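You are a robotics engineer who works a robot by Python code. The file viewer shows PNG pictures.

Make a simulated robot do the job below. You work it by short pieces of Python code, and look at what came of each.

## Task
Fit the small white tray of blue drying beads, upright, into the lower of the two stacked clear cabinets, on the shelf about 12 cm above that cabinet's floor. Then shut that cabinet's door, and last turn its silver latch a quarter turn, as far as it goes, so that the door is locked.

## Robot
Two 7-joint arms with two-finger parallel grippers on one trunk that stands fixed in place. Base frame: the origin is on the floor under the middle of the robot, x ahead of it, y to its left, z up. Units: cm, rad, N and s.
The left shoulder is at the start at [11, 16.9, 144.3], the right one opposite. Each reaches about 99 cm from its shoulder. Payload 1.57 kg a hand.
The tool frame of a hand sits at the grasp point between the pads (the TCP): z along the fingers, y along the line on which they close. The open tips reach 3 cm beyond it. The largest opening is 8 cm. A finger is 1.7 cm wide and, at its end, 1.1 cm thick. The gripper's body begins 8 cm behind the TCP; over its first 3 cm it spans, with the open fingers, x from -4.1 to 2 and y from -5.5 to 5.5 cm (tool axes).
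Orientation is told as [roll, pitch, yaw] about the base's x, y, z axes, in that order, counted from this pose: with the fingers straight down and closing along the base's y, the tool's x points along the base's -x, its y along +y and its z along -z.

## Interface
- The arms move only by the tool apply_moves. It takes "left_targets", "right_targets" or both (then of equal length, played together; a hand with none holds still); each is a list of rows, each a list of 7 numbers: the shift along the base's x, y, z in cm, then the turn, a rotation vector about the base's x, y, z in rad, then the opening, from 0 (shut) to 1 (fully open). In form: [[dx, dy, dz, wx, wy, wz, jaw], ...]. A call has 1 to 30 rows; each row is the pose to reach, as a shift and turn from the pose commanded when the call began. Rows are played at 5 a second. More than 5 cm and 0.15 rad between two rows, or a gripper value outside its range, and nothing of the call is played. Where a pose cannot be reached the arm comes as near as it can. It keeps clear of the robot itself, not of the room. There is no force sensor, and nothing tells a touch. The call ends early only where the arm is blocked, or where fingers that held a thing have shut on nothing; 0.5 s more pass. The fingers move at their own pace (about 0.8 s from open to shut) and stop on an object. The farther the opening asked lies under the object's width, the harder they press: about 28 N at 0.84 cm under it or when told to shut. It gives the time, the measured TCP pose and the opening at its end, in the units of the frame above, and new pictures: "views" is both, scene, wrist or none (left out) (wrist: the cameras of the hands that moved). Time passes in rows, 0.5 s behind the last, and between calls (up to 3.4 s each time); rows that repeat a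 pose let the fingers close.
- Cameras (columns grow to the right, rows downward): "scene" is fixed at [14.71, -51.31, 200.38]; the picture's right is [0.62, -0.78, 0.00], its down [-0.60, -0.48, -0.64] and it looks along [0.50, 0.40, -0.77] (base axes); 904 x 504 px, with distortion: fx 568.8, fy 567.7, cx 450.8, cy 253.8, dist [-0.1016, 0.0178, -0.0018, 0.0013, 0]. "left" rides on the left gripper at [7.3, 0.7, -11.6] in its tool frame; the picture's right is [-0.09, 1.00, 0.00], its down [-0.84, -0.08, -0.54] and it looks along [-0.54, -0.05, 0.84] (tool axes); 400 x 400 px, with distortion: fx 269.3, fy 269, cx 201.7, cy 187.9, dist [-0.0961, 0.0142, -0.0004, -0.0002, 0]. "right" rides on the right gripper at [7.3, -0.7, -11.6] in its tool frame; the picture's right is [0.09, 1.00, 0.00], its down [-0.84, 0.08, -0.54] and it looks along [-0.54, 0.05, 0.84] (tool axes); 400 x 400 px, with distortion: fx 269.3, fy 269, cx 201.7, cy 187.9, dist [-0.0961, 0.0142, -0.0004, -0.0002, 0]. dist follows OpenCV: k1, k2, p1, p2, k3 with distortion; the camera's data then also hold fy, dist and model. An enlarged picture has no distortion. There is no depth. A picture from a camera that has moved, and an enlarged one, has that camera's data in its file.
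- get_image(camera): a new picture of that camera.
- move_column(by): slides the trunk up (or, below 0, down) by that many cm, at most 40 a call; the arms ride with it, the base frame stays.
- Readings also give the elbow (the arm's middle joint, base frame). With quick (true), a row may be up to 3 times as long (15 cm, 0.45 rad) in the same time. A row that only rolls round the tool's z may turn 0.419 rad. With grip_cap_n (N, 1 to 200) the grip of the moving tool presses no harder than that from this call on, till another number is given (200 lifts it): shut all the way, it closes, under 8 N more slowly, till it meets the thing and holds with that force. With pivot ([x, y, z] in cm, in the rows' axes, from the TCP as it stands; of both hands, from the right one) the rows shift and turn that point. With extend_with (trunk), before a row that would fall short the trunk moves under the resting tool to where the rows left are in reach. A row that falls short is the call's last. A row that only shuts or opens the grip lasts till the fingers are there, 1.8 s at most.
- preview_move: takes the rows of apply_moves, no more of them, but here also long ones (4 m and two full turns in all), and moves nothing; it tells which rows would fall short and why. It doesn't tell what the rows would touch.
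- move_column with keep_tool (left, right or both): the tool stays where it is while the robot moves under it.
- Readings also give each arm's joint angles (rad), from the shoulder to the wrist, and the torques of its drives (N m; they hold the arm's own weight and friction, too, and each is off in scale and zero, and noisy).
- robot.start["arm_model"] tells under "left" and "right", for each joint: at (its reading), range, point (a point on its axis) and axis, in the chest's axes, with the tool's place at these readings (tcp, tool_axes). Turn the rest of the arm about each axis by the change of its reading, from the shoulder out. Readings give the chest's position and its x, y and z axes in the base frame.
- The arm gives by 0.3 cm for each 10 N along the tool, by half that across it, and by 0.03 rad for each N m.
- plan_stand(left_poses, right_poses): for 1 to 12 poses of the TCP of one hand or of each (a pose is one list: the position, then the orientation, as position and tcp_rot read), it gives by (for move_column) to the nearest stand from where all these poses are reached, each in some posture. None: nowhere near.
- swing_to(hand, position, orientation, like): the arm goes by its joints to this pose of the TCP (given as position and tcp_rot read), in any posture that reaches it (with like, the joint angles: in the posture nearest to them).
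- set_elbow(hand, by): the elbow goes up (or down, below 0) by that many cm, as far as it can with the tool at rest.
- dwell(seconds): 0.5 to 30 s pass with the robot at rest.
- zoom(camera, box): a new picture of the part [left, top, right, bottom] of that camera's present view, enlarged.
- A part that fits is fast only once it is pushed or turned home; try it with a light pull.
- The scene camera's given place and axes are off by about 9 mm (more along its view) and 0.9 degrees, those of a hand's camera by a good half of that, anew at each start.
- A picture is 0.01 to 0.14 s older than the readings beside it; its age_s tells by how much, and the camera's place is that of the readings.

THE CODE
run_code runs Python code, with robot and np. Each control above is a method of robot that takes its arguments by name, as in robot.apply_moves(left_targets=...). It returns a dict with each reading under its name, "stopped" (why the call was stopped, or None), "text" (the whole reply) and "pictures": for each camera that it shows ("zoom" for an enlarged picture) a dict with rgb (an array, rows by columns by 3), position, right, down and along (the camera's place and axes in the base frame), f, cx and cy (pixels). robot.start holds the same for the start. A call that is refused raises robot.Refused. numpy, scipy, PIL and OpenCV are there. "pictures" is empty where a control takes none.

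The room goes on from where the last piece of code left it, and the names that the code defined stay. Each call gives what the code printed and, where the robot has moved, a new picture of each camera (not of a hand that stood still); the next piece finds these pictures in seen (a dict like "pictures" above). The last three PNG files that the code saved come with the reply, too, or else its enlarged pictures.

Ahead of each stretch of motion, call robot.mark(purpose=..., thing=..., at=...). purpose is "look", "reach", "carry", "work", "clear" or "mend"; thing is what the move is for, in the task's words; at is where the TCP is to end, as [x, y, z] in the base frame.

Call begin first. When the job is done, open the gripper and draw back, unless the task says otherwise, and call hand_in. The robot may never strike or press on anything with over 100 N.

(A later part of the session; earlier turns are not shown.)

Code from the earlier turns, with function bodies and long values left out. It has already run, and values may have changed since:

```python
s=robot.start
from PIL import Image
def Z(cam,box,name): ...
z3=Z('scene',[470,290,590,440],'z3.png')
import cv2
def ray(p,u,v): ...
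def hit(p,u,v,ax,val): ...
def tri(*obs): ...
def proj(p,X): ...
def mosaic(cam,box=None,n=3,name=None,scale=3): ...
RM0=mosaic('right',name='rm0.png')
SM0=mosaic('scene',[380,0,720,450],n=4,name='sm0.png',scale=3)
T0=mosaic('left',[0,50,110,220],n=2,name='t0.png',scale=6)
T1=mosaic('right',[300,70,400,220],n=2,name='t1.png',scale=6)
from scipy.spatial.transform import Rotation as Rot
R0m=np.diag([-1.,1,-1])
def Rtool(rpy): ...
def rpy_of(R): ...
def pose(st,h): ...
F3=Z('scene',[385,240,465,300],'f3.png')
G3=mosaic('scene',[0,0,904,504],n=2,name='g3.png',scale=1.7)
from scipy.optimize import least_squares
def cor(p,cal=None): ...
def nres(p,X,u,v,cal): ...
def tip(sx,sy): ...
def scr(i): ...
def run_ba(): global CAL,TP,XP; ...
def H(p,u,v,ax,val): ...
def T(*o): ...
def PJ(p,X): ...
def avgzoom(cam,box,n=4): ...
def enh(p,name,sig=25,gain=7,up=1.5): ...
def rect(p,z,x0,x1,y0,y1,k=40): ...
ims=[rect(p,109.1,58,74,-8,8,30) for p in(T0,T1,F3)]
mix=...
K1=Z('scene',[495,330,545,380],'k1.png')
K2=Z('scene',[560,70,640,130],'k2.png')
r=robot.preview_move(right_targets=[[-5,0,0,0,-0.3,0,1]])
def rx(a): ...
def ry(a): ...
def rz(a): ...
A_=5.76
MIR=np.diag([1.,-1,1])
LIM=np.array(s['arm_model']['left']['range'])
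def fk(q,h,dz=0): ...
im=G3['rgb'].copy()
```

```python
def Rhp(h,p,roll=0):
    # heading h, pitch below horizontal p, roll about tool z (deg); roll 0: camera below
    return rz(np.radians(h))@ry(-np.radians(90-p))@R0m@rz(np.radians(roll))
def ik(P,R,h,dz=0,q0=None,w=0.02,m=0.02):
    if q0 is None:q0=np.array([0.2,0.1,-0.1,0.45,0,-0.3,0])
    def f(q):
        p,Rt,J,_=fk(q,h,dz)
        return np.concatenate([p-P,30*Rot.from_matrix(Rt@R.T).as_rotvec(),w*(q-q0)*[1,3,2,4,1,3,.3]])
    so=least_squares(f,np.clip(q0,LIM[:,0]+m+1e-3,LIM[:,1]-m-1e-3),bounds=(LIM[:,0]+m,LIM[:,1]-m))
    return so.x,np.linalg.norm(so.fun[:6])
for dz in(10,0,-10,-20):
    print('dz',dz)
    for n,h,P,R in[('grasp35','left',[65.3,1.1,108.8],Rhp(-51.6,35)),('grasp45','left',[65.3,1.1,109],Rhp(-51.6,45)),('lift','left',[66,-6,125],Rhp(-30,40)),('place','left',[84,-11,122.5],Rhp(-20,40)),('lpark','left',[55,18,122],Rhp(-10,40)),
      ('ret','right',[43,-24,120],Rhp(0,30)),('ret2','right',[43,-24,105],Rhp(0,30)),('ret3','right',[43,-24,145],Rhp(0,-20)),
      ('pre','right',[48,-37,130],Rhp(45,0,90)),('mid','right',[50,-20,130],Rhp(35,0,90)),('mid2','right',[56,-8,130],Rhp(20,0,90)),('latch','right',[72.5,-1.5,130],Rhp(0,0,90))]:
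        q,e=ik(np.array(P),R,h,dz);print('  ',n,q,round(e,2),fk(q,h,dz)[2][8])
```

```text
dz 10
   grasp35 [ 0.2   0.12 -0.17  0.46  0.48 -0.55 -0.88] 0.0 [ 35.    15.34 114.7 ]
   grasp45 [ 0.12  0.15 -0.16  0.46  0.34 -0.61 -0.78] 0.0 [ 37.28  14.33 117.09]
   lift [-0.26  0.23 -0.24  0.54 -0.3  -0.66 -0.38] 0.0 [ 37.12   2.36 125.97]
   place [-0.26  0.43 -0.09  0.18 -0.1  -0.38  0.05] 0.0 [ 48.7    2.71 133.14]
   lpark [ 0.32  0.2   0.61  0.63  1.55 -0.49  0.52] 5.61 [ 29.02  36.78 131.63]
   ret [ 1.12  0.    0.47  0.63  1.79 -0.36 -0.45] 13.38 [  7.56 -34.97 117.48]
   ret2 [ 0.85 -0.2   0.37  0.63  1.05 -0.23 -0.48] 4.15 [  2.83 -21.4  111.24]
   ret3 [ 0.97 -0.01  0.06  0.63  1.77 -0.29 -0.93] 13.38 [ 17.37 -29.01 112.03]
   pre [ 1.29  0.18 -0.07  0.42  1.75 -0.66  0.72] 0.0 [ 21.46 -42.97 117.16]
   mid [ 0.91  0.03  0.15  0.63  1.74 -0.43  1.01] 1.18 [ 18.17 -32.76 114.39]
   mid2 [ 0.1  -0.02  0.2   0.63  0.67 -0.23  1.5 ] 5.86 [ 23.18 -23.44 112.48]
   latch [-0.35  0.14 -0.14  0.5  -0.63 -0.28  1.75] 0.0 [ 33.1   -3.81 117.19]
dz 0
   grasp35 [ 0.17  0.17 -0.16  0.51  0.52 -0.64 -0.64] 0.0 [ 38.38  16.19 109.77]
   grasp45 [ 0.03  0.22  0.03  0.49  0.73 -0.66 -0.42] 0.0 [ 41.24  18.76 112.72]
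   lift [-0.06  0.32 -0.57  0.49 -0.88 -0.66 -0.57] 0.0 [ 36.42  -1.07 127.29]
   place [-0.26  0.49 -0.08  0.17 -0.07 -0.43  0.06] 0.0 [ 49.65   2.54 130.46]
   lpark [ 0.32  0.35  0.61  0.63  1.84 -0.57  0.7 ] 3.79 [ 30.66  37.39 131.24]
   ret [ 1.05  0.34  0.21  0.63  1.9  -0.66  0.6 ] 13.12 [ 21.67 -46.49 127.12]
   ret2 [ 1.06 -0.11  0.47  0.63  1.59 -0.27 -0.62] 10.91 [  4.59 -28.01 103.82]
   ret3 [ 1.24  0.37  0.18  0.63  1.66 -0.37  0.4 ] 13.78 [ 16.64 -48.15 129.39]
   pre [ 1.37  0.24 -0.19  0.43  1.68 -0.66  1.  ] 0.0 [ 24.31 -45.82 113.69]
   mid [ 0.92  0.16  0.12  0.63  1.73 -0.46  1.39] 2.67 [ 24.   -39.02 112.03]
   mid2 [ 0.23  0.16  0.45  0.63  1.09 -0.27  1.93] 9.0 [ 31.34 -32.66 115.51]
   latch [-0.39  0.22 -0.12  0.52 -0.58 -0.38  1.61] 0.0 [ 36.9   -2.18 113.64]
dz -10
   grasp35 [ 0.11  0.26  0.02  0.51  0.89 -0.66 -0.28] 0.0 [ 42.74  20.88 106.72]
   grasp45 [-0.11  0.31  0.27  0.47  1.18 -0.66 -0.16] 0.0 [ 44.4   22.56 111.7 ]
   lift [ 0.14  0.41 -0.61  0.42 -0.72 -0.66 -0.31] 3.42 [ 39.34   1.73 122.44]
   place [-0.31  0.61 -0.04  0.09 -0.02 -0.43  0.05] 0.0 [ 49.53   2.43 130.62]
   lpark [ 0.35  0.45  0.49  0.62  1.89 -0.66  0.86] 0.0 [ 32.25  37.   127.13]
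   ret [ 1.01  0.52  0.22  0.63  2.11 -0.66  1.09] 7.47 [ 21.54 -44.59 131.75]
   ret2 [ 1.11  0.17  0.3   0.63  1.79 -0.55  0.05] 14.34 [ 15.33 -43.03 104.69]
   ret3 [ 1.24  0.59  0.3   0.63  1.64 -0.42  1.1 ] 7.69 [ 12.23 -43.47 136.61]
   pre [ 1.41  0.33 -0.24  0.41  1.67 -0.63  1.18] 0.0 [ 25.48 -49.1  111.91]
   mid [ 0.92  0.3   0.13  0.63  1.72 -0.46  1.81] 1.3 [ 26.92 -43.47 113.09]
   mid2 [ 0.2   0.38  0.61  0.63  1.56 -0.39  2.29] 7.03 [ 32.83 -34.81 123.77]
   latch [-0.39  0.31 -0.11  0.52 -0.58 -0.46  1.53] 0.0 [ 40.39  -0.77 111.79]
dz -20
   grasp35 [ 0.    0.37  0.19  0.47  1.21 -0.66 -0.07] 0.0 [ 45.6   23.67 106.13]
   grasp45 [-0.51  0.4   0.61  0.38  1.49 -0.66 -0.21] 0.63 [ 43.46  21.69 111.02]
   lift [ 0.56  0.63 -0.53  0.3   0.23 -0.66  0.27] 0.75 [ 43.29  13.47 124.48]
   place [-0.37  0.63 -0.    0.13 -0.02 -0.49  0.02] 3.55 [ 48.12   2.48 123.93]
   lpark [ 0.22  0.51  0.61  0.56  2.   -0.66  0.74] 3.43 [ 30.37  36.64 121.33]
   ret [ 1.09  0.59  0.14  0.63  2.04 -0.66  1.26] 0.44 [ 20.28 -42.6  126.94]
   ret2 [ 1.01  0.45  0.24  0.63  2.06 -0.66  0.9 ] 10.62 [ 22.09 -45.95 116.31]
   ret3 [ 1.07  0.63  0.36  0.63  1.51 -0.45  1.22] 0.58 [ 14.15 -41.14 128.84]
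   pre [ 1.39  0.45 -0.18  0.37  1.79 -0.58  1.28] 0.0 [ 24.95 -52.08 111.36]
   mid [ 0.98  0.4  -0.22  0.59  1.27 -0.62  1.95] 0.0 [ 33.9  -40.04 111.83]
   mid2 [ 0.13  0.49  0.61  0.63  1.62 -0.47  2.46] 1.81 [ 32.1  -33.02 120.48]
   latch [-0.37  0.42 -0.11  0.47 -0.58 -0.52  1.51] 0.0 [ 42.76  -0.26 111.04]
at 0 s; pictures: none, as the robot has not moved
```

```python
HINGE=np.array([75.6,-25.4]);EDGE=np.array([47.8,-30.5])
def dbox(P,lo,hi):
    d=np.maximum(np.array(lo)-P,P-np.array(hi));return np.linalg.norm(np.maximum(d,0),axis=1)+np.minimum(d.max(1),0)
def dwall(P,a,b,z0,z1):
    a=np.array(a);b=np.array(b);t=np.clip((P[:,:2]-a)@(b-a)/((b-a)@(b-a)),0,1)
    dxy=np.linalg.norm(P[:,:2]-a-t[:,None]*(b-a),axis=1);dz=np.maximum(0,np.maximum(z0-P[:,2],P[:,2]-z1));return np.hypot(dxy,dz)
def spheres(q,h,dz=0,op=8):
    p,Rt,J,AX=fk(q,h,dz);C=[];r=[]
    for i in range(3,len(J)):
        for sg in(-1,1):C.append(J[i]+sg*AX[i]*(2.2 if i<13 else 0));r.append(3.6)
    for z in(2.2,0,-3,-6):
        for sg in(-1,1):C.append(p+Rt@[0,sg*(op/2+.7),z]);r.append(1.1)
    for y in(-3.5,0,3.5):C.append(p+Rt@[-1,y,-10.5]);r.append(3.3)
    C.append(p+Rt@[8.1,0,-12.9]);r.append(2.8)
    return np.array(C),np.array(r)
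def clear(q,h,dz=0,op=8,edge=None):
    C,r=spheres(q,h,dz,op)
    return {'door':(dwall(C,HINGE,EDGE if edge is None else edge,106,154.5)-r-.6).min(),
     'counter':(dbox(C,[61,-30,0],[120,200,106.2])-r).min(),
     'oven':(dbox(C,[69,6,106],[120,60,175])-r).min(),
     'cab':(dbox(C,[75,-26,106],[103,2.8,203])-r).min(),
     'trunk':(dbox(C[8:],[-15,-16,90],[16,16,180])-r[8:]).min()}
qR0=np.array(s['arm_model']['right']['at'])
print(clear(qR0,'right'),clear(qR0,'left'))
PARK=np.array([45,-42,128.]);RPARK=Rhp(52,-12,90)
qP,e=ik(PARK,RPARK,'right',0,np.array([1.37,0.2,-0.15,0.45,1.6,-0.58,1.0]));print(qP,e,clear(qP,'right'))
def legcost(qm,verb=False):
    res=[]
    for a,b in((qR0,qm),(qm,qP)):
        for t in np.linspace(0.08,1,12):
            q=a+(b-a)*t;c=clear(q,'right');want=min(3.5,0.8+12*t) if a is qR0 else 3.5
            res+=[max(0,want-v) for v in c.values()]
            if verb: print(round(t,2),fk(q,'right')[0],{k:round(v,1) for k,v in c.items()})
    W=np.array([1,3,2,4,.7,2,.3])
    return np.concatenate([res,0.3*W*(qm-qR0),0.3*W*(qm-qP)])
so=least_squares(legcost,np.array([0.9,0.3,-0.2,0.6,1.4,-0.65,.7]),bounds=(LIM[:,0]+.02,LIM[:,1]-.02))
qM=so.x;print(qM,so.cost);legcost(qM,True);print(fk(qM,'right')[1])
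```

```text
{'door': np.float64(0.8313120538077535), 'counter': np.float64(9.162684837594549), 'oven': np.float64(16.3121700489711), 'cab': np.float64(5.52330906936586), 'trunk': np.float64(23.028586588687364)} {'door': np.float64(35.97176662680418), 'counter': np.float64(9.162684837594549), 'oven': np.float64(-0.4766909306341405), 'cab': np.float64(10.505239877814208), 'trunk': np.float64(23.028586588687364)}
[ 1.32  0.26 -0.04  0.33  2.03 -0.66  0.7 ] 5.8514102547832194e-05 {'door': np.float64(7.376328779982607), 'counter': np.float64(23.412136584755082), 'oven': np.float64(49.50240287879633), 'cab': np.float64(30.065634215093038), 'trunk': np.float64(23.431088429559136)}
[ 1.2   0.56 -0.13  0.62  2.27 -0.6   1.27] 63.15683048491329
0.08 [ 67.04 -14.78 123.9 ] {'door': np.float64(-1.3), 'counter': np.float64(13.6), 'oven': np.float64(14.7), 'cab': np.float64(5.1), 'trunk': np.float64(23.4)}
0.16 [ 67.79 -13.43 130.2 ] {'door': np.float64(-3.3), 'counter': np.float64(19.3), 'oven': np.float64(13.2), 'cab': np.float64(5.4), 'trunk': np.float64(23.8)}
0.25 [ 67.07 -12.81 136.73] {'door': np.float64(-3.3), 'counter': np.float64(25.4), 'oven': np.float64(12.6), 'cab': np.float64(5.6), 'trunk': np.float64(24.1)}
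0.33 [ 64.8  -12.67 142.83] {'door': np.float64(-1.4), 'counter': np.float64(31.4), 'oven': np.float64(13.1), 'cab': np.float64(7.3), 'trunk': np.float64(24.4)}
0.41 [ 61.14 -12.69 147.89] {'door': np.float64(1.0), 'counter': np.float64(35.9), 'oven': np.float64(14.8), 'cab': np.float64(10.3), 'trunk': np.float64(24.7)}
0.5 [ 56.42 -12.62 151.44] {'door': np.float64(3.1), 'counter': np.float64(36.5), 'oven': np.float64(18.0), 'cab': np.float64(14.5), 'trunk': np.float64(24.2)}
0.58 [ 51.12 -12.31 153.16] {'door': np.float64(4.2), 'counter': np.float64(37.2), 'oven': np.float64(22.1), 'cab': np.float64(19.4), 'trunk': np.float64(20.1)}
0.67 [ 45.74 -11.76 152.91] {'door': np.float64(6.2), 'counter': np.float64(38.0), 'oven': np.float64(26.3), 'cab': np.float64(24.4), 'trunk': np.float64(15.4)}
0.75 [ 40.73 -11.13 150.74] {'door': np.float64(9.6), 'counter': np.float64(38.9), 'oven': np.float64(29.5), 'cab': np.float64(29.2), 'trunk': np.float64(11.1)}
0.83 [ 36.42 -10.7  146.89] {'door': np.float64(13.3), 'counter': np.float64(39.8), 'oven': np.float64(32.8), 'cab': np.float64(33.4), 'trunk': np.float64(7.4)}
0.92 [ 32.93 -10.8  141.71] {'door': np.float64(16.4), 'counter': np.float64(39.7), 'oven': np.float64(36.0), 'cab': np.float64(36.9), 'trunk': np.float64(4.6)}
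1.0 [ 30.18 -11.75 135.65] {'door': np.float64(18.8), 'counter': np.float64(37.0), 'oven': np.float64(39.2), 'cab': np.float64(39.8), 'trunk': np.float64(3.1)}
0.08 [ 31.31 -12.8  137.84] {'door': np.float64(16.9), 'counter': np.float64(37.7), 'oven': np.float64(38.8), 'cab': np.float64(38.9), 'trunk': np.float64(4.6)}
0.16 [ 32.66 -14.44 139.83] {'door': np.float64(14.8), 'counter': np.float64(38.1), 'oven': np.float64(38.5), 'cab': np.float64(37.7), 'trunk': np.float64(6.6)}
0.25 [ 34.16 -16.58 141.4 ] {'door': np.float64(12.6), 'counter': np.float64(38.2), 'oven': np.float64(38.5), 'cab': np.float64(36.3), 'trunk': np.float64(9.0)}
0.33 [ 35.73 -19.14 142.45] {'door': np.float64(10.7), 'counter': np.float64(38.1), 'oven': np.float64(38.8), 'cab': np.float64(34.9), 'trunk': np.float64(11.7)}
0.41 [ 37.33 -22.04 142.92] {'door': np.float64(8.6), 'counter': np.float64(37.5), 'oven': np.float64(39.2), 'cab': np.float64(33.5), 'trunk': np.float64(14.6)}
0.5 [ 38.89 -25.17 142.74] {'door': np.float64(6.1), 'counter': np.float64(36.4), 'oven': np.float64(40.0), 'cab': np.float64(32.1), 'trunk': np.float64(17.6)}
0.58 [ 40.36 -28.41 141.89] {'door': np.float64(3.5), 'counter': np.float64(34.9), 'oven': np.float64(41.3), 'cab': np.float64(30.9), 'trunk': np.float64(20.6)}
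0.67 [ 41.71 -31.63 140.35] {'door': np.float64(1.9), 'counter': np.float64(33.0), 'oven': np.float64(43.0), 'cab': np.float64(30.1), 'trunk': np.float64(23.5)}
0.75 [ 42.87 -34.72 138.14] {'door': np.float64(2.4), 'counter': np.float64(30.8), 'oven': np.float64(45.1), 'cab': np.float64(29.6), 'trunk': np.float64(26.1)}
0.83 [ 43.82 -37.56 135.3 ] {'door': np.float64(4.1), 'counter': np.float64(28.4), 'oven': np.float64(46.8), 'cab': np.float64(29.6), 'trunk': np.float64(26.0)}
0.92 [ 44.54 -40.02 131.89] {'door': np.float64(5.9), 'counter': np.float64(25.9), 'oven': np.float64(48.3), 'cab': np.float64(29.7), 'trunk': np.float64(24.8)}
1.0 [ 45. -42. 128.] {'door': np.float64(7.4), 'counter': np.float64(23.4), 'oven': np.float64(49.5), 'cab': np.float64(30.1), 'trunk': np.float64(23.4)}
[[-0.63 -0.59  0.5 ]
 [-0.29  0.78  0.56]
 [-0.72  0.21 -0.66]]
at 0 s; pictures: none, as the robot has not moved
```

```python
from scipy.interpolate import BSpline
import time
WQ=np.array([1,3,2,4,.7,2,.3])
def spl(ctrl,ts):
    n=len(ctrl);k=3;kn=np.r_[[0]*k,np.linspace(0,1,n-k+1),[1]*k];return BSpline(kn,np.array(ctrl),k)(ts)
ts=np.linspace(0,1,26)
def cost(x):
    ctrl=np.vstack([qR0,x.reshape(-1,7),qP]);Q=spl(ctrl,ts);res=[];Ps=[]
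    for t,q in zip(ts,Q):
        c=clear(q,'right');want=min(4.5,0.8+30*t);res+=[max(0,(want if k!='trunk' else 9)-v) for k,v in c.items()];Ps.append(fk(q,'right')[0])
    Ps=np.array(Ps)
    return np.concatenate([res,(1.5*WQ*np.diff(Q,axis=0)).ravel(),(4*WQ*np.diff(Q,2,axis=0)).ravel(),0.12*np.diff(Ps,axis=0).ravel()])
x0=np.array([[0.78,0.6,-0.52,0.2,0.5,-0.66,0.35],[0.75,0.5,-0.4,0.4,0.9,-0.66,0.4],[0.9,0.38,-0.2,0.6,1.4,-0.66,.6],[1.1,0.32,-0.1,0.55,1.7,-0.66,.7],[1.25,0.28,-0.05,0.4,1.9,-0.66,.7]])
t0=time.time()
so=least_squares(cost,x0.ravel(),bounds=(np.tile(LIM[:,0]+.015,5),np.tile(LIM[:,1]-.015,5)),max_nfev=30)
print(time.time()-t0,so.cost)
CTRL=np.vstack([qR0,so.x.reshape(-1,7),qP])
def hp(R):
    z=R[:,2];h=np.degrees(np.arctan2(z[1],z[0]));p=np.degrees(np.arcsin(-z[2]));M=Rhp(h,p).T@R;return np.array([h,p,np.degrees(np.arctan2(M[1,0],M[0,0]))])
def cs(c): return ' '.join(f'{k} {v:.1f}' for k,v in c.items())
for t,q in zip(ts,spl(CTRL,ts)):
    p,R,_,_=fk(q,'right');print(round(t,2),q,p.round(0),hp(R).round(0),cs(clear(q,'right')))
```

```text
7.5897910594940186 4.426670548095526
0.0 [ 0.84  0.65 -0.52  0.08  0.36 -0.69  0.34] [ 65. -17. 119.] [28. 90. 28.] door 0.8 counter 9.2 oven 16.3 cab 5.5 trunk 23.0
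0.04 [ 0.85  0.64 -0.55  0.13  0.4  -0.68  0.32] [ 66. -12. 122.] [30. 80. 21.] door 2.3 counter 12.3 oven 12.2 cab 5.3 trunk 22.3
0.08 [ 0.85  0.63 -0.57  0.17  0.42 -0.67  0.27] [ 67.  -7. 126.] [32. 71. 15.] door 3.5 counter 16.6 oven 7.9 cab 5.0 trunk 21.6
0.12 [ 0.85  0.63 -0.58  0.21  0.44 -0.67  0.21] [ 67.  -4. 131.] [34. 62.  8.] door 4.3 counter 21.7 oven 5.1 cab 4.4 trunk 21.0
0.16 [ 0.85  0.63 -0.59  0.26  0.46 -0.67  0.13] [ 65.  -1. 136.] [36. 53.  0.] door 4.8 counter 27.3 oven 4.8 cab 4.6 trunk 20.6
0.2 [ 0.86  0.62 -0.59  0.3   0.49 -0.67  0.02] [ 64.   0. 141.] [38. 44. -8.] door 4.9 counter 32.0 oven 6.3 cab 5.7 trunk 20.2
0.24 [ 0.89  0.62 -0.59  0.34  0.55 -0.67 -0.1 ] [ 61.   0. 146.] [ 40.  37. -18.] door 4.6 counter 34.9 oven 6.8 cab 7.5 trunk 20.0
0.28 [ 0.93  0.61 -0.58  0.38  0.63 -0.67 -0.25] [ 59.  -1. 150.] [ 42.  30. -29.] door 4.3 counter 35.0 oven 8.1 cab 10.2 trunk 18.4
0.32 [ 0.99  0.6  -0.57  0.41  0.73 -0.66 -0.41] [ 56.  -2. 152.] [ 44.  24. -41.] door 4.5 counter 35.2 oven 10.9 cab 13.4 trunk 16.8
0.36 [ 1.06  0.59 -0.56  0.44  0.85 -0.66 -0.57] [ 52.  -4. 154.] [ 45.  20. -53.] door 5.7 counter 35.5 oven 14.6 cab 17.1 trunk 15.1
0.4 [ 1.13  0.58 -0.54  0.47  0.99 -0.66 -0.71] [ 49.  -7. 155.] [ 46.  16. -64.] door 6.0 counter 35.8 oven 18.8 cab 20.9 trunk 13.9
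0.44 [ 1.21  0.56 -0.51  0.49  1.12 -0.65 -0.84] [ 46.  -9. 155.] [ 47.  13. -74.] door 4.5 counter 36.2 oven 23.0 cab 24.4 trunk 12.7
0.48 [ 1.28  0.53 -0.48  0.51  1.24 -0.64 -0.92] [ 44. -12. 155.] [ 47.  10. -81.] door 4.5 counter 36.7 oven 27.0 cab 27.5 trunk 12.2
0.52 [ 1.34  0.5  -0.45  0.53  1.36 -0.62 -0.96] [ 42. -15. 155.] [ 46.   6. -83.] door 5.7 counter 37.2 oven 30.7 cab 29.8 trunk 13.0
0.56 [ 1.39  0.47 -0.41  0.54  1.46 -0.6  -0.94] [ 40. -19. 154.] [ 45.   2. -80.] door 7.9 counter 37.7 oven 34.3 cab 31.3 trunk 14.7
0.6 [ 1.43  0.43 -0.37  0.55  1.54 -0.58 -0.88] [ 39. -22. 154.] [ 44.  -2. -74.] door 9.7 counter 38.1 oven 37.3 cab 32.2 trunk 15.3
0.64 [ 1.46  0.4  -0.32  0.55  1.62 -0.56 -0.78] [ 39. -25. 153.] [ 42.  -7. -63.] door 6.8 counter 38.4 oven 39.7 cab 32.5 trunk 16.4
0.68 [ 1.48  0.36 -0.28  0.55  1.69 -0.54 -0.66] [ 39. -29. 152.] [ 40. -10. -50.] door 4.5 counter 38.6 oven 41.9 cab 32.4 trunk 18.0
0.72 [ 1.48  0.33 -0.24  0.54  1.76 -0.53 -0.52] [ 39. -32. 150.] [ 39. -12. -35.] door 4.4 counter 38.8 oven 43.8 cab 32.2 trunk 20.0
0.76 [ 1.48  0.31 -0.2   0.52  1.82 -0.53 -0.37] [ 40. -34. 147.] [ 39. -13. -19.] door 5.6 counter 38.9 oven 45.3 cab 31.9 trunk 22.3
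0.8 [ 1.46  0.29 -0.17  0.5   1.88 -0.54 -0.23] [ 40. -36. 144.] [ 40. -13.  -3.] door 6.6 counter 38.9 oven 46.5 cab 31.2 trunk 24.7
0.84 [ 1.44  0.28 -0.14  0.47  1.94 -0.56 -0.07] [ 41. -37. 141.] [ 42. -12.  13.] door 6.6 counter 37.5 oven 47.4 cab 30.5 trunk 24.4
0.88 [ 1.41  0.27 -0.12  0.44  1.99 -0.59  0.09] [ 42. -38. 138.] [ 46. -11.  31.] door 6.4 counter 33.3 oven 48.2 cab 29.8 trunk 24.1
0.92 [ 1.38  0.27 -0.09  0.4   2.03 -0.61  0.27] [ 43. -39. 135.] [ 49. -11.  49.] door 6.5 counter 29.4 oven 49.0 cab 29.5 trunk 23.9
0.96 [ 1.35  0.26 -0.07  0.36  2.04 -0.64  0.47] [ 44. -40. 132.] [ 51. -11.  68.] door 7.0 counter 26.1 oven 49.0 cab 29.6 trunk 23.6
1.0 [ 1.32  0.26 -0.04  0.33  2.03 -0.66  0.7 ] [ 45. -42. 128.] [ 52. -12.  90.] door 7.4 counter 23.4 oven 49.5 cab 30.1 trunk 23.4
at 0 s; pictures: none, as the robot has not moved
```

```python
def cost(x):
    ctrl=np.vstack([qR0,x.reshape(-1,7),qP]);Q=spl(ctrl,ts);res=[];Ps=[];Rs=[]
    for t,q in zip(ts,Q):
        c=clear(q,'right');want=min(4.5,0.8+30*t);res+=[1.5*max(0,{'trunk':10,'oven':9}.get(k,want)-v) for k,v in c.items()];p,R,_,_=fk(q,'right');Ps.append(p);Rs.append(R)
    Ps=np.array(Ps);Rs=np.array(Rs)
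    return np.concatenate([res,(1.5*WQ*np.diff(Q,axis=0)).ravel(),(6*WQ*np.diff(Q,2,axis=0)).ravel(),0.3*np.diff(Ps,axis=0).ravel(),0.4*np.diff(Ps,2,axis=0).ravel(),3.5*np.diff(Rs,axis=0).ravel()])
PARK=np.array([44,-40,131.]);RPARK=Rhp(52,-12,90)
qP,e=ik(PARK,RPARK,'right',0,np.array([1.37,0.2,-0.15,0.45,1.6,-0.58,1.0]));print(qP,e,cs(clear(qP,'right')))
so=least_squares(cost,x0.ravel(),bounds=(np.tile(LIM[:,0]+.015,5),np.tile(LIM[:,1]-.015,5)),max_nfev=60)
print(so.cost)
CTRL=np.vstack([qR0,so.x.reshape(-1,7),qP])
for t,q in zip(ts,spl(CTRL,ts)):
    p,R,_,_=fk(q,'right');print(round(t,2),q,p.round(0),hp(R).round(0),cs(clear(q,'right')))
def rows_from(P0,Rr0,poses,jaw):
    jaws=np.broadcast_to(jaw,(len(poses),))
    return [[*map(float,p-P0),*map(float,Rot.from_matrix(R@Rr0.T).as_rotvec()),float(j)] for (p,R),j in zip(poses,jaws)]
p0,r0,_,_=fk(qR0,'right')
poses=[fk(q,'right')[:2] for q in spl(CTRL,np.linspace(0,1,31))[1:]]
print(robot.preview_move(right_targets=rows_from(p0,r0,poses,1))['text'])
```

```text
[ 1.44  0.25 -0.17  0.36  1.92 -0.66  0.86] 1.86983370978009e-05 door 5.6 counter 25.6 oven 48.2 cab 30.2 trunk 22.7
30.566962862654478
0.0 [ 0.84  0.65 -0.52  0.08  0.36 -0.69  0.34] [ 65. -17. 119.] [28. 90. 28.] door 0.8 counter 9.2 oven 16.3 cab 5.5 trunk 23.0
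0.04 [ 0.86  0.64 -0.56  0.13  0.46 -0.68  0.05] [ 65. -10. 122.] [47. 80. 21.] door 2.2 counter 12.2 oven 11.9 cab 5.1 trunk 22.1
0.08 [ 0.88  0.64 -0.58  0.17  0.52 -0.67 -0.09] [ 65.  -6. 126.] [47. 71.  6.] door 3.0 counter 16.8 oven 9.0 cab 5.4 trunk 21.4
0.12 [ 0.91  0.63 -0.6   0.22  0.57 -0.67 -0.11] [ 64.  -3. 131.] [46. 62. -2.] door 3.5 counter 21.8 oven 8.0 cab 5.7 trunk 20.8
0.16 [ 0.94  0.63 -0.61  0.26  0.61 -0.67 -0.04] [ 63.  -1. 136.] [45. 54. -4.] door 3.6 counter 26.6 oven 8.3 cab 6.8 trunk 20.3
0.2 [ 0.97  0.63 -0.61  0.29  0.65 -0.67  0.09] [ 61.  -1. 140.] [45. 47. -1.] door 3.7 counter 31.2 oven 8.5 cab 8.3 trunk 19.9
0.24 [ 1.02  0.63 -0.61  0.33  0.7  -0.67  0.24] [ 59.  -1. 144.] [44. 42.  3.] door 3.8 counter 34.6 oven 9.9 cab 10.1 trunk 19.7
0.28 [ 1.08  0.63 -0.61  0.35  0.76 -0.67  0.38] [ 58.  -2. 146.] [44. 38.  8.] door 4.4 counter 36.6 oven 12.0 cab 12.2 trunk 18.7
0.32 [ 1.16  0.63 -0.61  0.37  0.84 -0.67  0.51] [ 56.  -4. 147.] [44. 35. 14.] door 5.5 counter 37.2 oven 14.5 cab 14.3 trunk 17.5
0.36 [ 1.23  0.63 -0.61  0.39  0.94 -0.67  0.62] [ 54.  -6. 148.] [44. 34. 19.] door 6.6 counter 38.0 oven 16.8 cab 16.4 trunk 16.9
0.4 [ 1.31  0.62 -0.6   0.4   1.04 -0.67  0.72] [ 52.  -8. 148.] [45. 33. 24.] door 8.0 counter 38.8 oven 19.2 cab 18.6 trunk 16.2
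0.44 [ 1.38  0.61 -0.58  0.41  1.15 -0.67  0.81] [ 50. -10. 149.] [46. 33. 30.] door 7.4 counter 38.9 oven 21.7 cab 20.7 trunk 16.0
0.48 [ 1.44  0.6  -0.56  0.42  1.27 -0.67  0.89] [ 48. -12. 149.] [48. 32. 35.] door 5.6 counter 39.2 oven 24.5 cab 22.9 trunk 16.2
0.52 [ 1.47  0.58 -0.53  0.42  1.39 -0.67  0.97] [ 46. -15. 149.] [49. 30. 40.] door 4.5 counter 39.6 oven 27.3 cab 25.0 trunk 15.0
0.56 [ 1.49  0.56 -0.49  0.43  1.5  -0.67  1.03] [ 44. -17. 149.] [50. 28. 45.] door 4.4 counter 40.0 oven 30.1 cab 26.9 trunk 14.2
0.6 [ 1.5   0.53 -0.44  0.44  1.61 -0.67  1.09] [ 43. -20. 148.] [52. 25. 50.] door 5.4 counter 40.0 oven 32.9 cab 28.6 trunk 14.2
0.64 [ 1.49  0.5  -0.39  0.44  1.71 -0.67  1.13] [ 41. -22. 148.] [53. 22. 55.] door 5.9 counter 39.6 oven 35.4 cab 30.0 trunk 14.9
0.68 [ 1.48  0.46 -0.34  0.45  1.79 -0.67  1.16] [ 40. -24. 146.] [54. 19. 60.] door 5.5 counter 38.8 oven 37.7 cab 31.1 trunk 16.0
0.72 [ 1.47  0.43 -0.3   0.45  1.87 -0.67  1.17] [ 40. -27. 145.] [55. 16. 65.] door 5.0 counter 37.6 oven 39.7 cab 31.8 trunk 17.4
0.76 [ 1.46  0.39 -0.26  0.45  1.93 -0.67  1.17] [ 40. -29. 143.] [56. 12. 70.] door 4.7 counter 36.2 oven 41.5 cab 32.3 trunk 19.0
0.8 [ 1.45  0.36 -0.22  0.44  1.96 -0.67  1.15] [ 40. -31. 141.] [56.  8. 74.] door 4.5 counter 34.7 oven 43.2 cab 32.6 trunk 20.7
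0.84 [ 1.45  0.33 -0.2   0.43  1.98 -0.67  1.11] [ 40. -33. 139.] [56.  4. 78.] door 4.4 counter 33.1 oven 44.9 cab 32.6 trunk 22.4
0.88 [ 1.45  0.31 -0.18  0.42  1.99 -0.66  1.06] [ 40. -35. 137.] [55. -0. 81.] door 4.5 counter 31.5 oven 46.5 cab 32.4 trunk 24.2
0.92 [ 1.45  0.28 -0.17  0.4   1.98 -0.66  1.  ] [ 41. -37. 135.] [54. -5. 84.] door 4.7 counter 29.7 oven 47.3 cab 32.0 trunk 24.5
0.96 [ 1.45  0.26 -0.17  0.38  1.95 -0.66  0.93] [ 42. -39. 133.] [53. -9. 87.] door 5.1 counter 27.8 oven 47.9 cab 31.2 trunk 23.5
1.0 [ 1.44  0.25 -0.17  0.36  1.92 -0.66  0.86] [ 44. -40. 131.] [ 52. -12.  90.] door 5.6 counter 25.6 oven 48.2 cab 30.2 trunk 22.7
every row is in reach
at 0 s; pictures: scene
```

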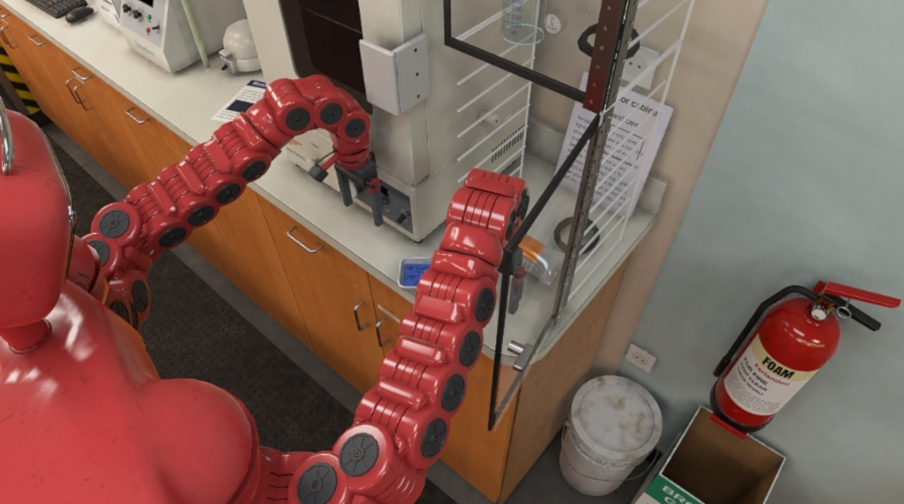

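```python
CTRL[1:4,6]=[0.25,0.2,0.9]
tt=np.linspace(0,1,41);QQ=spl(CTRL,tt);poses=[fk(q,'right')[:2] for q in QQ]
def ikw(P,R,h,dz,q0,W,qb=None,wb=0):
    def f(q):
        p,Rt,_,_=fk(q,h,dz)
        return np.concatenate([p-P,30*Rot.from_matrix(Rt@R.T).as_rotvec(),0.05*W*(q-q0),0.05*wb*W*(q-(q0 if qb is None else qb))])
    so=least_squares(f,np.clip(q0,LIM[:,0]+1e-4,LIM[:,1]-1e-4),bounds=(LIM[:,0],LIM[:,1]));return so.x,np.linalg.norm(so.fun[:6])
def emu(q,poses,h,dz,W,qb=None,wb=0):
    out=[];es=[]
    for p,R in poses:
        q,e=ikw(p,R,h,dz,q,W,qb,wb);out.append(q);es.append(e)
    return np.array(out),np.array(es)
for n,W,qb,wb in[('unit',np.ones(7),None,0),('gain',np.sqrt([1,3,2,4,1,3,1]),None,0),('mid',np.ones(7),LIM.mean(1),.4),('start',np.ones(7),qR0,.5),('range',1/np.ptp(LIM,axis=1),LIM.mean(1),.5)]:
    Q,es=emu(qR0,poses,'right',0,W,qb,wb)
    print(n,es.max().round(2),np.array([clear(q,'right')['door'] for q in Q]).round(1),Q[-1])
```

```text
unit 0.45 [0.7 1.7 2.5 3.  3.4 3.7 3.8 3.8 3.8 3.7 3.8 4.  4.5 5.2 6.1 6.9 7.5 8.3 7.  5.8 4.8 4.3 4.2 4.6 5.3 5.7 5.6 5.4 5.2 4.9 4.7 4.6 4.5 4.4 4.4 4.5 4.6
 4.7 5.  5.3 5.6] [ 1.48  0.25 -0.21  0.36  1.86 -0.67  0.86]
gain 0.45 [0.7 1.7 2.5 3.  3.4 3.6 3.8 3.8 3.8 3.7 3.8 4.  4.5 5.2 6.1 6.9 7.5 8.3 7.  5.8 4.8 4.3 4.2 4.6 5.3 5.7 5.6 5.4 5.2 4.9 4.7 4.6 4.5 4.4 4.4 4.5 4.6
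 4.7 5.  5.3 5.6] [ 1.49  0.25 -0.21  0.36  1.85 -0.67  0.86]
mid 0.45 [0.7 1.7 2.5 3.  3.4 3.7 3.8 3.8 3.8 3.7 3.8 4.  4.5 5.2 6.1 6.9 7.5 8.3 7.  5.8 4.8 4.3 4.2 4.6 5.3 5.7 5.6 5.4 5.2 4.9 4.7 4.6 4.5 4.4 4.4 4.5 4.6
 4.7 5.  5.3 5.6] [ 1.54  0.24 -0.26  0.36  1.79 -0.68  0.86]
start 0.45 [0.7 1.7 2.5 3.  3.4 3.7 3.8 3.8 3.8 3.7 3.8 4.  4.5 5.2 6.1 6.9 7.5 8.3 7.  5.8 4.8 4.3 4.2 4.6 5.3 5.7 5.6 5.4 5.2 4.9 4.7 4.6 4.5 4.4 4.4 4.5 4.6
 4.7 5.  5.3 5.6] [ 1.54  0.24 -0.26  0.36  1.79 -0.68  0.86]
range 0.45 [0.7 1.7 2.5 3.  3.4 3.7 3.8 3.8 3.8 3.7 3.8 4.  4.5 5.2 6.1 6.9 7.5 8.3 7.  5.8 4.8 4.3 4.2 4.6 5.3 5.7 5.6 5.4 5.2 4.9 4.7 4.6 4.5 4.4 4.4 4.5 4.6
 4.7 5.  5.3 5.6] [ 1.24  0.26  0.04  0.37  2.18 -0.62  0.82]
at 0 s; pictures: none, as the robot has not moved
```

```python
from scipy.spatial.transform import Slerp
CMD={'left':(np.array([65.42,16.88,118.9]),R0m.copy()),'right':(np.array([65.42,-16.88,118.9]),R0m.copy())}
ST=s
def resample(poses,dp=3.5,dr=0.12,ease=True,n=None):
    P=np.array([p for p,_ in poses]);Rr=Rot.from_matrix([R for _,R in poses])
    d=np.maximum(np.linalg.norm(np.diff(P,axis=0),axis=1)/dp,(Rr[1:]*Rr[:-1].inv()).magnitude()/dr)+1e-9
    S=np.r_[0,np.cumsum(d)]
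    if n is None:n=max(1,int(np.ceil(S[-1]+(1 if ease and S[-1]>1 else 0))))
    w=np.ones(n)
    if ease and n>2:w[0]=w[-1]=.5
    u=np.minimum(np.cumsum(w)/w.sum()*S[-1],S[-1]);sl=Slerp(S,Rr)
    return [(np.array([np.interp(x,S,P[:,k]) for k in range(3)]),sl(x).as_matrix()) for x in u]
def show(r,hs=('left','right')):
    print('t',r['t'],'stopped',r['stopped'],'chest',r.get('chest position'))
    for h in hs:
        p,R=pose(r,h);print(h,p,hp(R),'grip',r[h+'_grip_width'],'cmd err',p-CMD[h][0],np.degrees(Rot.from_matrix(R@CMD[h][1].T).as_rotvec()));print('  q',r[h+'_joint angles'],'tau',r[h+'_joint torques'])
def go(jaw={},**kw):
    global ST
    args={k:v for k,v in kw.items() if k not in('left','right')};hs=[h for h in('left','right') if h in kw]
    for h in hs: args[h+'_targets']=rows_from(*CMD[h],kw[h],jaw[h] if isinstance(jaw,dict) else jaw)
    r=robot.apply_moves(**args);ST=r
    for h in hs: CMD[h]=(np.array(kw[h][-1][0],float),kw[h][-1][1])
    show(r,hs)
    if r['stopped']: print(r['text'])
    return r
def qof(h): return np.array(ST[h+'_joint angles'])
def dzof(): return ST['chest position'][2]-136.41
def rpath(t0,t1):
    out=[]
    for q in spl(CTRL,np.linspace(t0,t1,60)):
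        p,R,_,_=fk(q,'right');out.append((p+[0.23,0,0.23],R))
    out[0]=CMD['right'];return out
robot.mark(purpose='reach',thing="lower cabinet's door (its outer side)",at=[44,-40,131])
pp=resample(rpath(0,0.2));print(len(pp))
r=go(jaw=1,right=pp)
print(r['text']);print(cs(clear(qof('right'),'right',dzof())),fk(qof('right'),'right',dzof())[0])
```

```text
10
t 3.4 stopped None chest [0.51, 0.01, 136.41]
right [ 61.42  -0.65 140.2 ] [44.69 47.39  9.91] grip 8.0 cmd err [ 0.    0.04 -0.16] [ 0.04  0.24 -0.03]
  q [0.908, 0.604, -0.606, 0.314, 0.574, -0.696, 0.272] tau [0.43, 7.22, 1.94, 0.81, -0.14, 0.44, -0.02]
t: 3.4
left_position: [65.42, 16.83, 118.91]
left_tcp_rot: [-0.003, 0.001, 0.0]
left_grip_width: 7.98
left_joint angles: [0.834, 0.648, -0.515, 0.082, 0.361, -0.688, 0.342]
left_joint torques: [-0.04, 7.89, 2.33, 4.17, -0.01, -0.01, 0.03]
left_elbow: [47.19, 23.45, 140.35]
right_position: [61.42, -0.65, 140.2]
right_tcp_rot: [0.157, -0.73, 0.547]
right_grip_width: 8.0
right_joint angles: [0.908, 0.604, -0.606, 0.314, 0.574, -0.696, 0.272]
right_joint torques: [0.43, 7.22, 1.94, 0.81, -0.14, 0.44, -0.02]
right_elbow: [41.97, -22.2, 142.57]
right joints allow a turn about the tool's z of: [2.618, -3.142]
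trunk travel left (down, up): [-75.7, 13.3]
chest position: [0.51, 0.01, 136.41]
chest axes: [[1.0, 0.0, -0.0032], [0.0, 1.0, -0.0001], [0.0032, 0.0001, 1.0]]
door 4.0 counter 30.4 oven 8.8 cab 9.0 trunk 20.1 [ 61.03  -0.63 139.89]
at 3 s; pictures: scene, right
```

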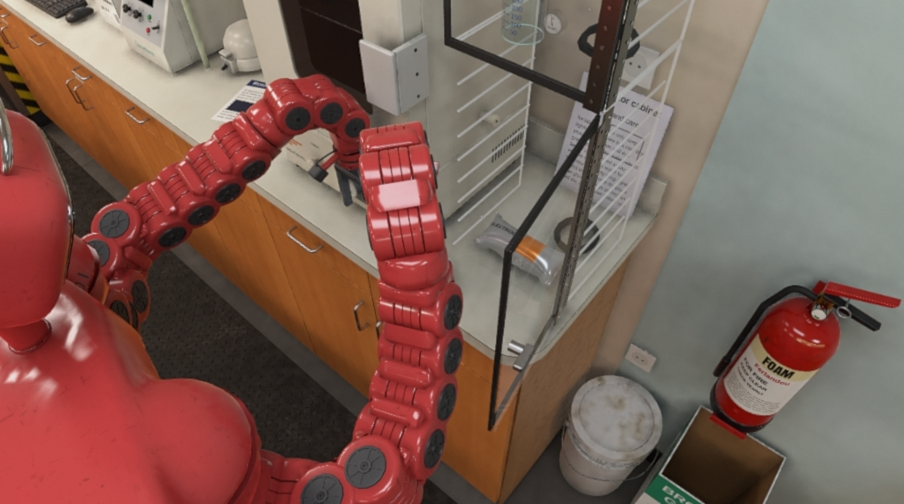

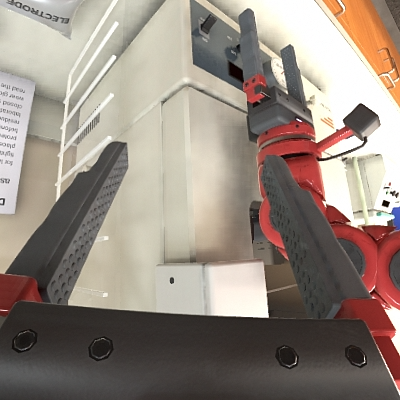

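```python
A4=avgzoom('scene',[430,130,640,300],6)
E4=enh(A4,'e4.png',gain=8)
RM1=mosaic('right',[0,0,200,330],n=3,name='rm1.png',scale=4);RM1['cam']='right'
Image.fromarray(A4['rgb']).save('a4.png')
for z in(113.9,119.4,124.9,130.4): print(z,PJ(E4,[[78,1.5,z],[78,-24.5,z],[101,-24.5,z],[101,1.5,z]]).round(0).tolist(),PJ(RM1,[[78,1.5,z],[78,-5,z]]).round(0).tolist())
```

```text
113.9 [[337.0, 406.0], [801.0, 684.0], [1066.0, 388.0], [620.0, 159.0]] [[448.0, 55.0], [215.0, -79.0]]
119.4 [[337.0, 323.0], [820.0, 603.0], [1093.0, 304.0], [629.0, 75.0]] [[442.0, 204.0], [196.0, 87.0]]
124.9 [[337.0, 233.0], [840.0, 515.0], [1121.0, 214.0], [639.0, -14.0]] [[435.0, 368.0], [175.0, 270.0]]
130.4 [[337.0, 137.0], [862.0, 420.0], [1152.0, 117.0], [649.0, -110.0]] [[428.0, 547.0], [152.0, 475.0]]
at 3 s; pictures: e4.png, rm1.png, a4.png
```

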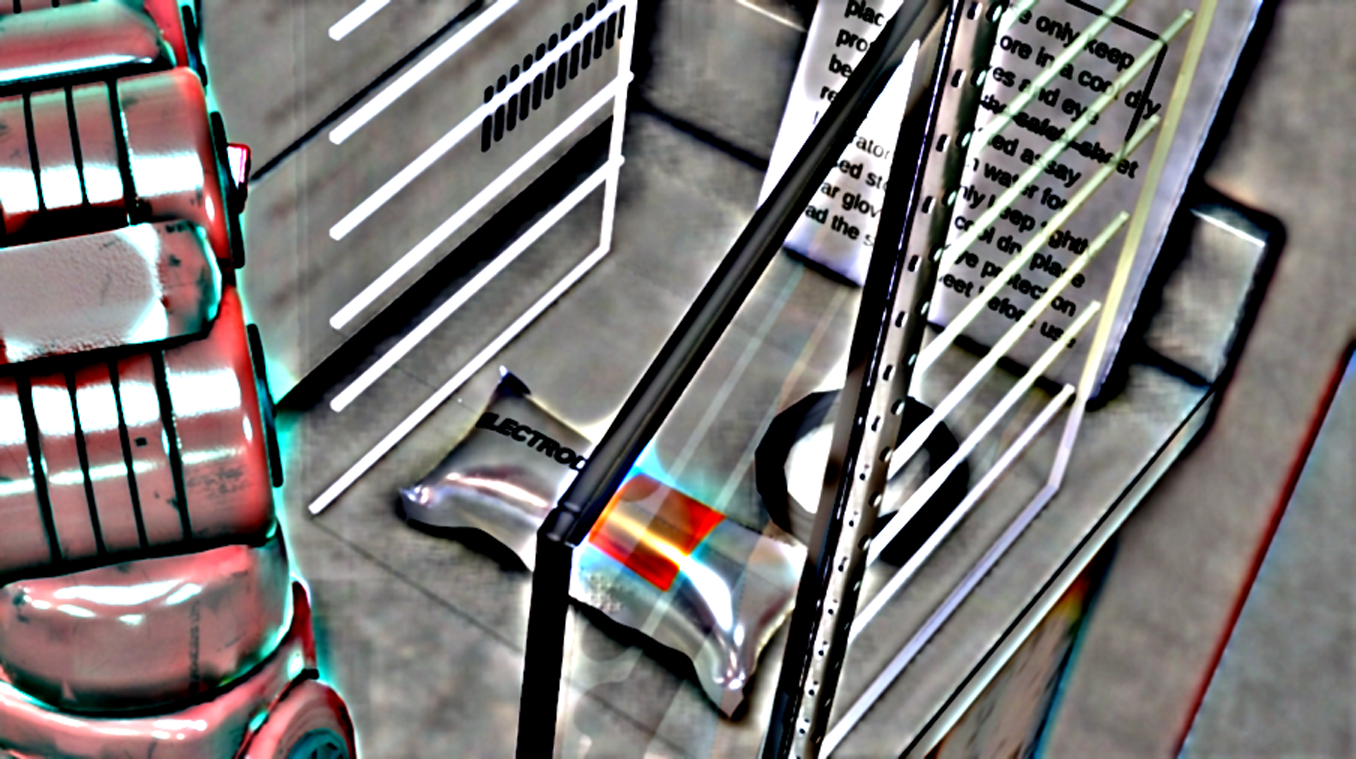

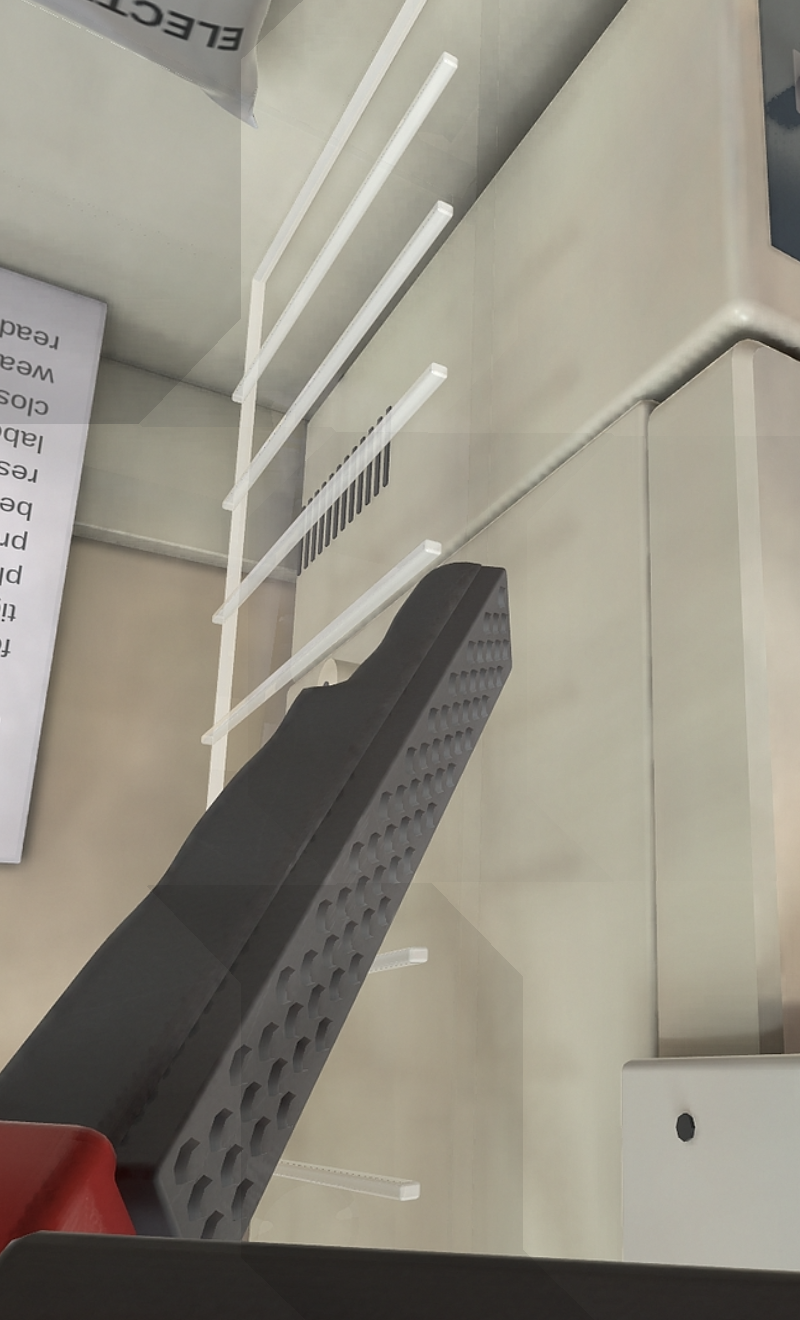

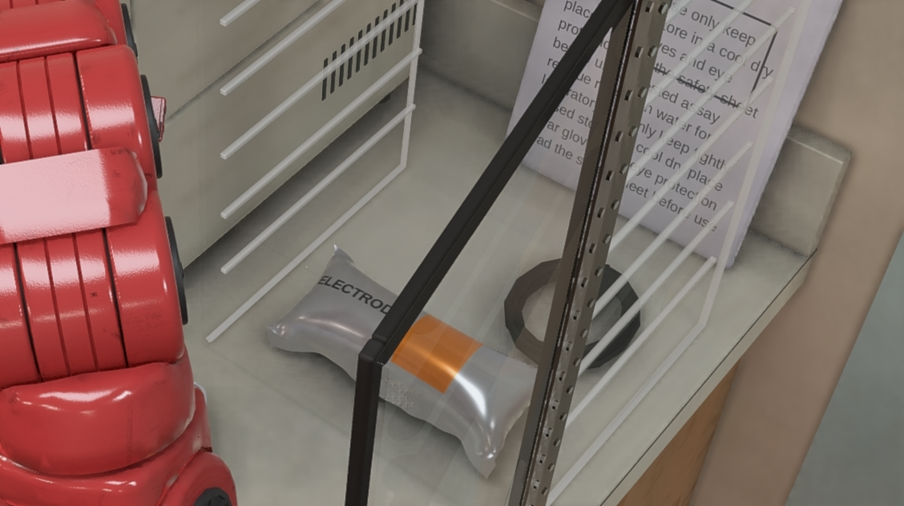

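```python
def rectx(p,x,y0,y1,z0,z1,k=25):
    zs=np.arange(z1,z0,-1/k);ys=np.arange(y1,y0,-1/k)
    Y,Zz=np.meshgrid(ys,zs);P=np.stack([np.full_like(Y,x),Y,Zz],-1).reshape(-1,3)
    q=cor(p);d=P-q['position'];zz=d@q['along']
    u=(d@q['right']/zz*p['f']+p['cx']).reshape(Y.shape).astype(np.float32);v=(d@q['down']/zz*p['f']+p['cy']).reshape(Y.shape).astype(np.float32)
    return cv2.remap(p['fl'] if 'fl' in p else p['rgb'].astype(np.float32),u,v,cv2.INTER_LINEAR)
A5=avgzoom('scene',[445,150,545,250],12);E5=enh(A5,'e5.png',gain=14,sig=15)
A6=avgzoom('scene',[445,70,545,170],12);E6=enh(A6,'e6.png',gain=14,sig=15)
A7=avgzoom('right',[0,0,160,160],12);E7=enh(A7,'e7.png',gain=12,sig=10,up=3)
print('rail2 front',T((E4,337,323),(RM1,444,208)),'rail1',T((E4,337,406),(RM1,450,59)),'rail3',T((E4,337,233),(RM1,439,370)))
```

```text
rail2 front (array([ 78.03,   1.55, 119.39]), [0.06, 0.06]) rail1 (array([ 78.11,   1.6 , 113.81]), [0.06, 0.06]) rail3 (array([ 78.11,   1.62, 124.81]), [0.05, 0.05])
at 3 s; pictures: e5.png, e6.png, e7.png
```

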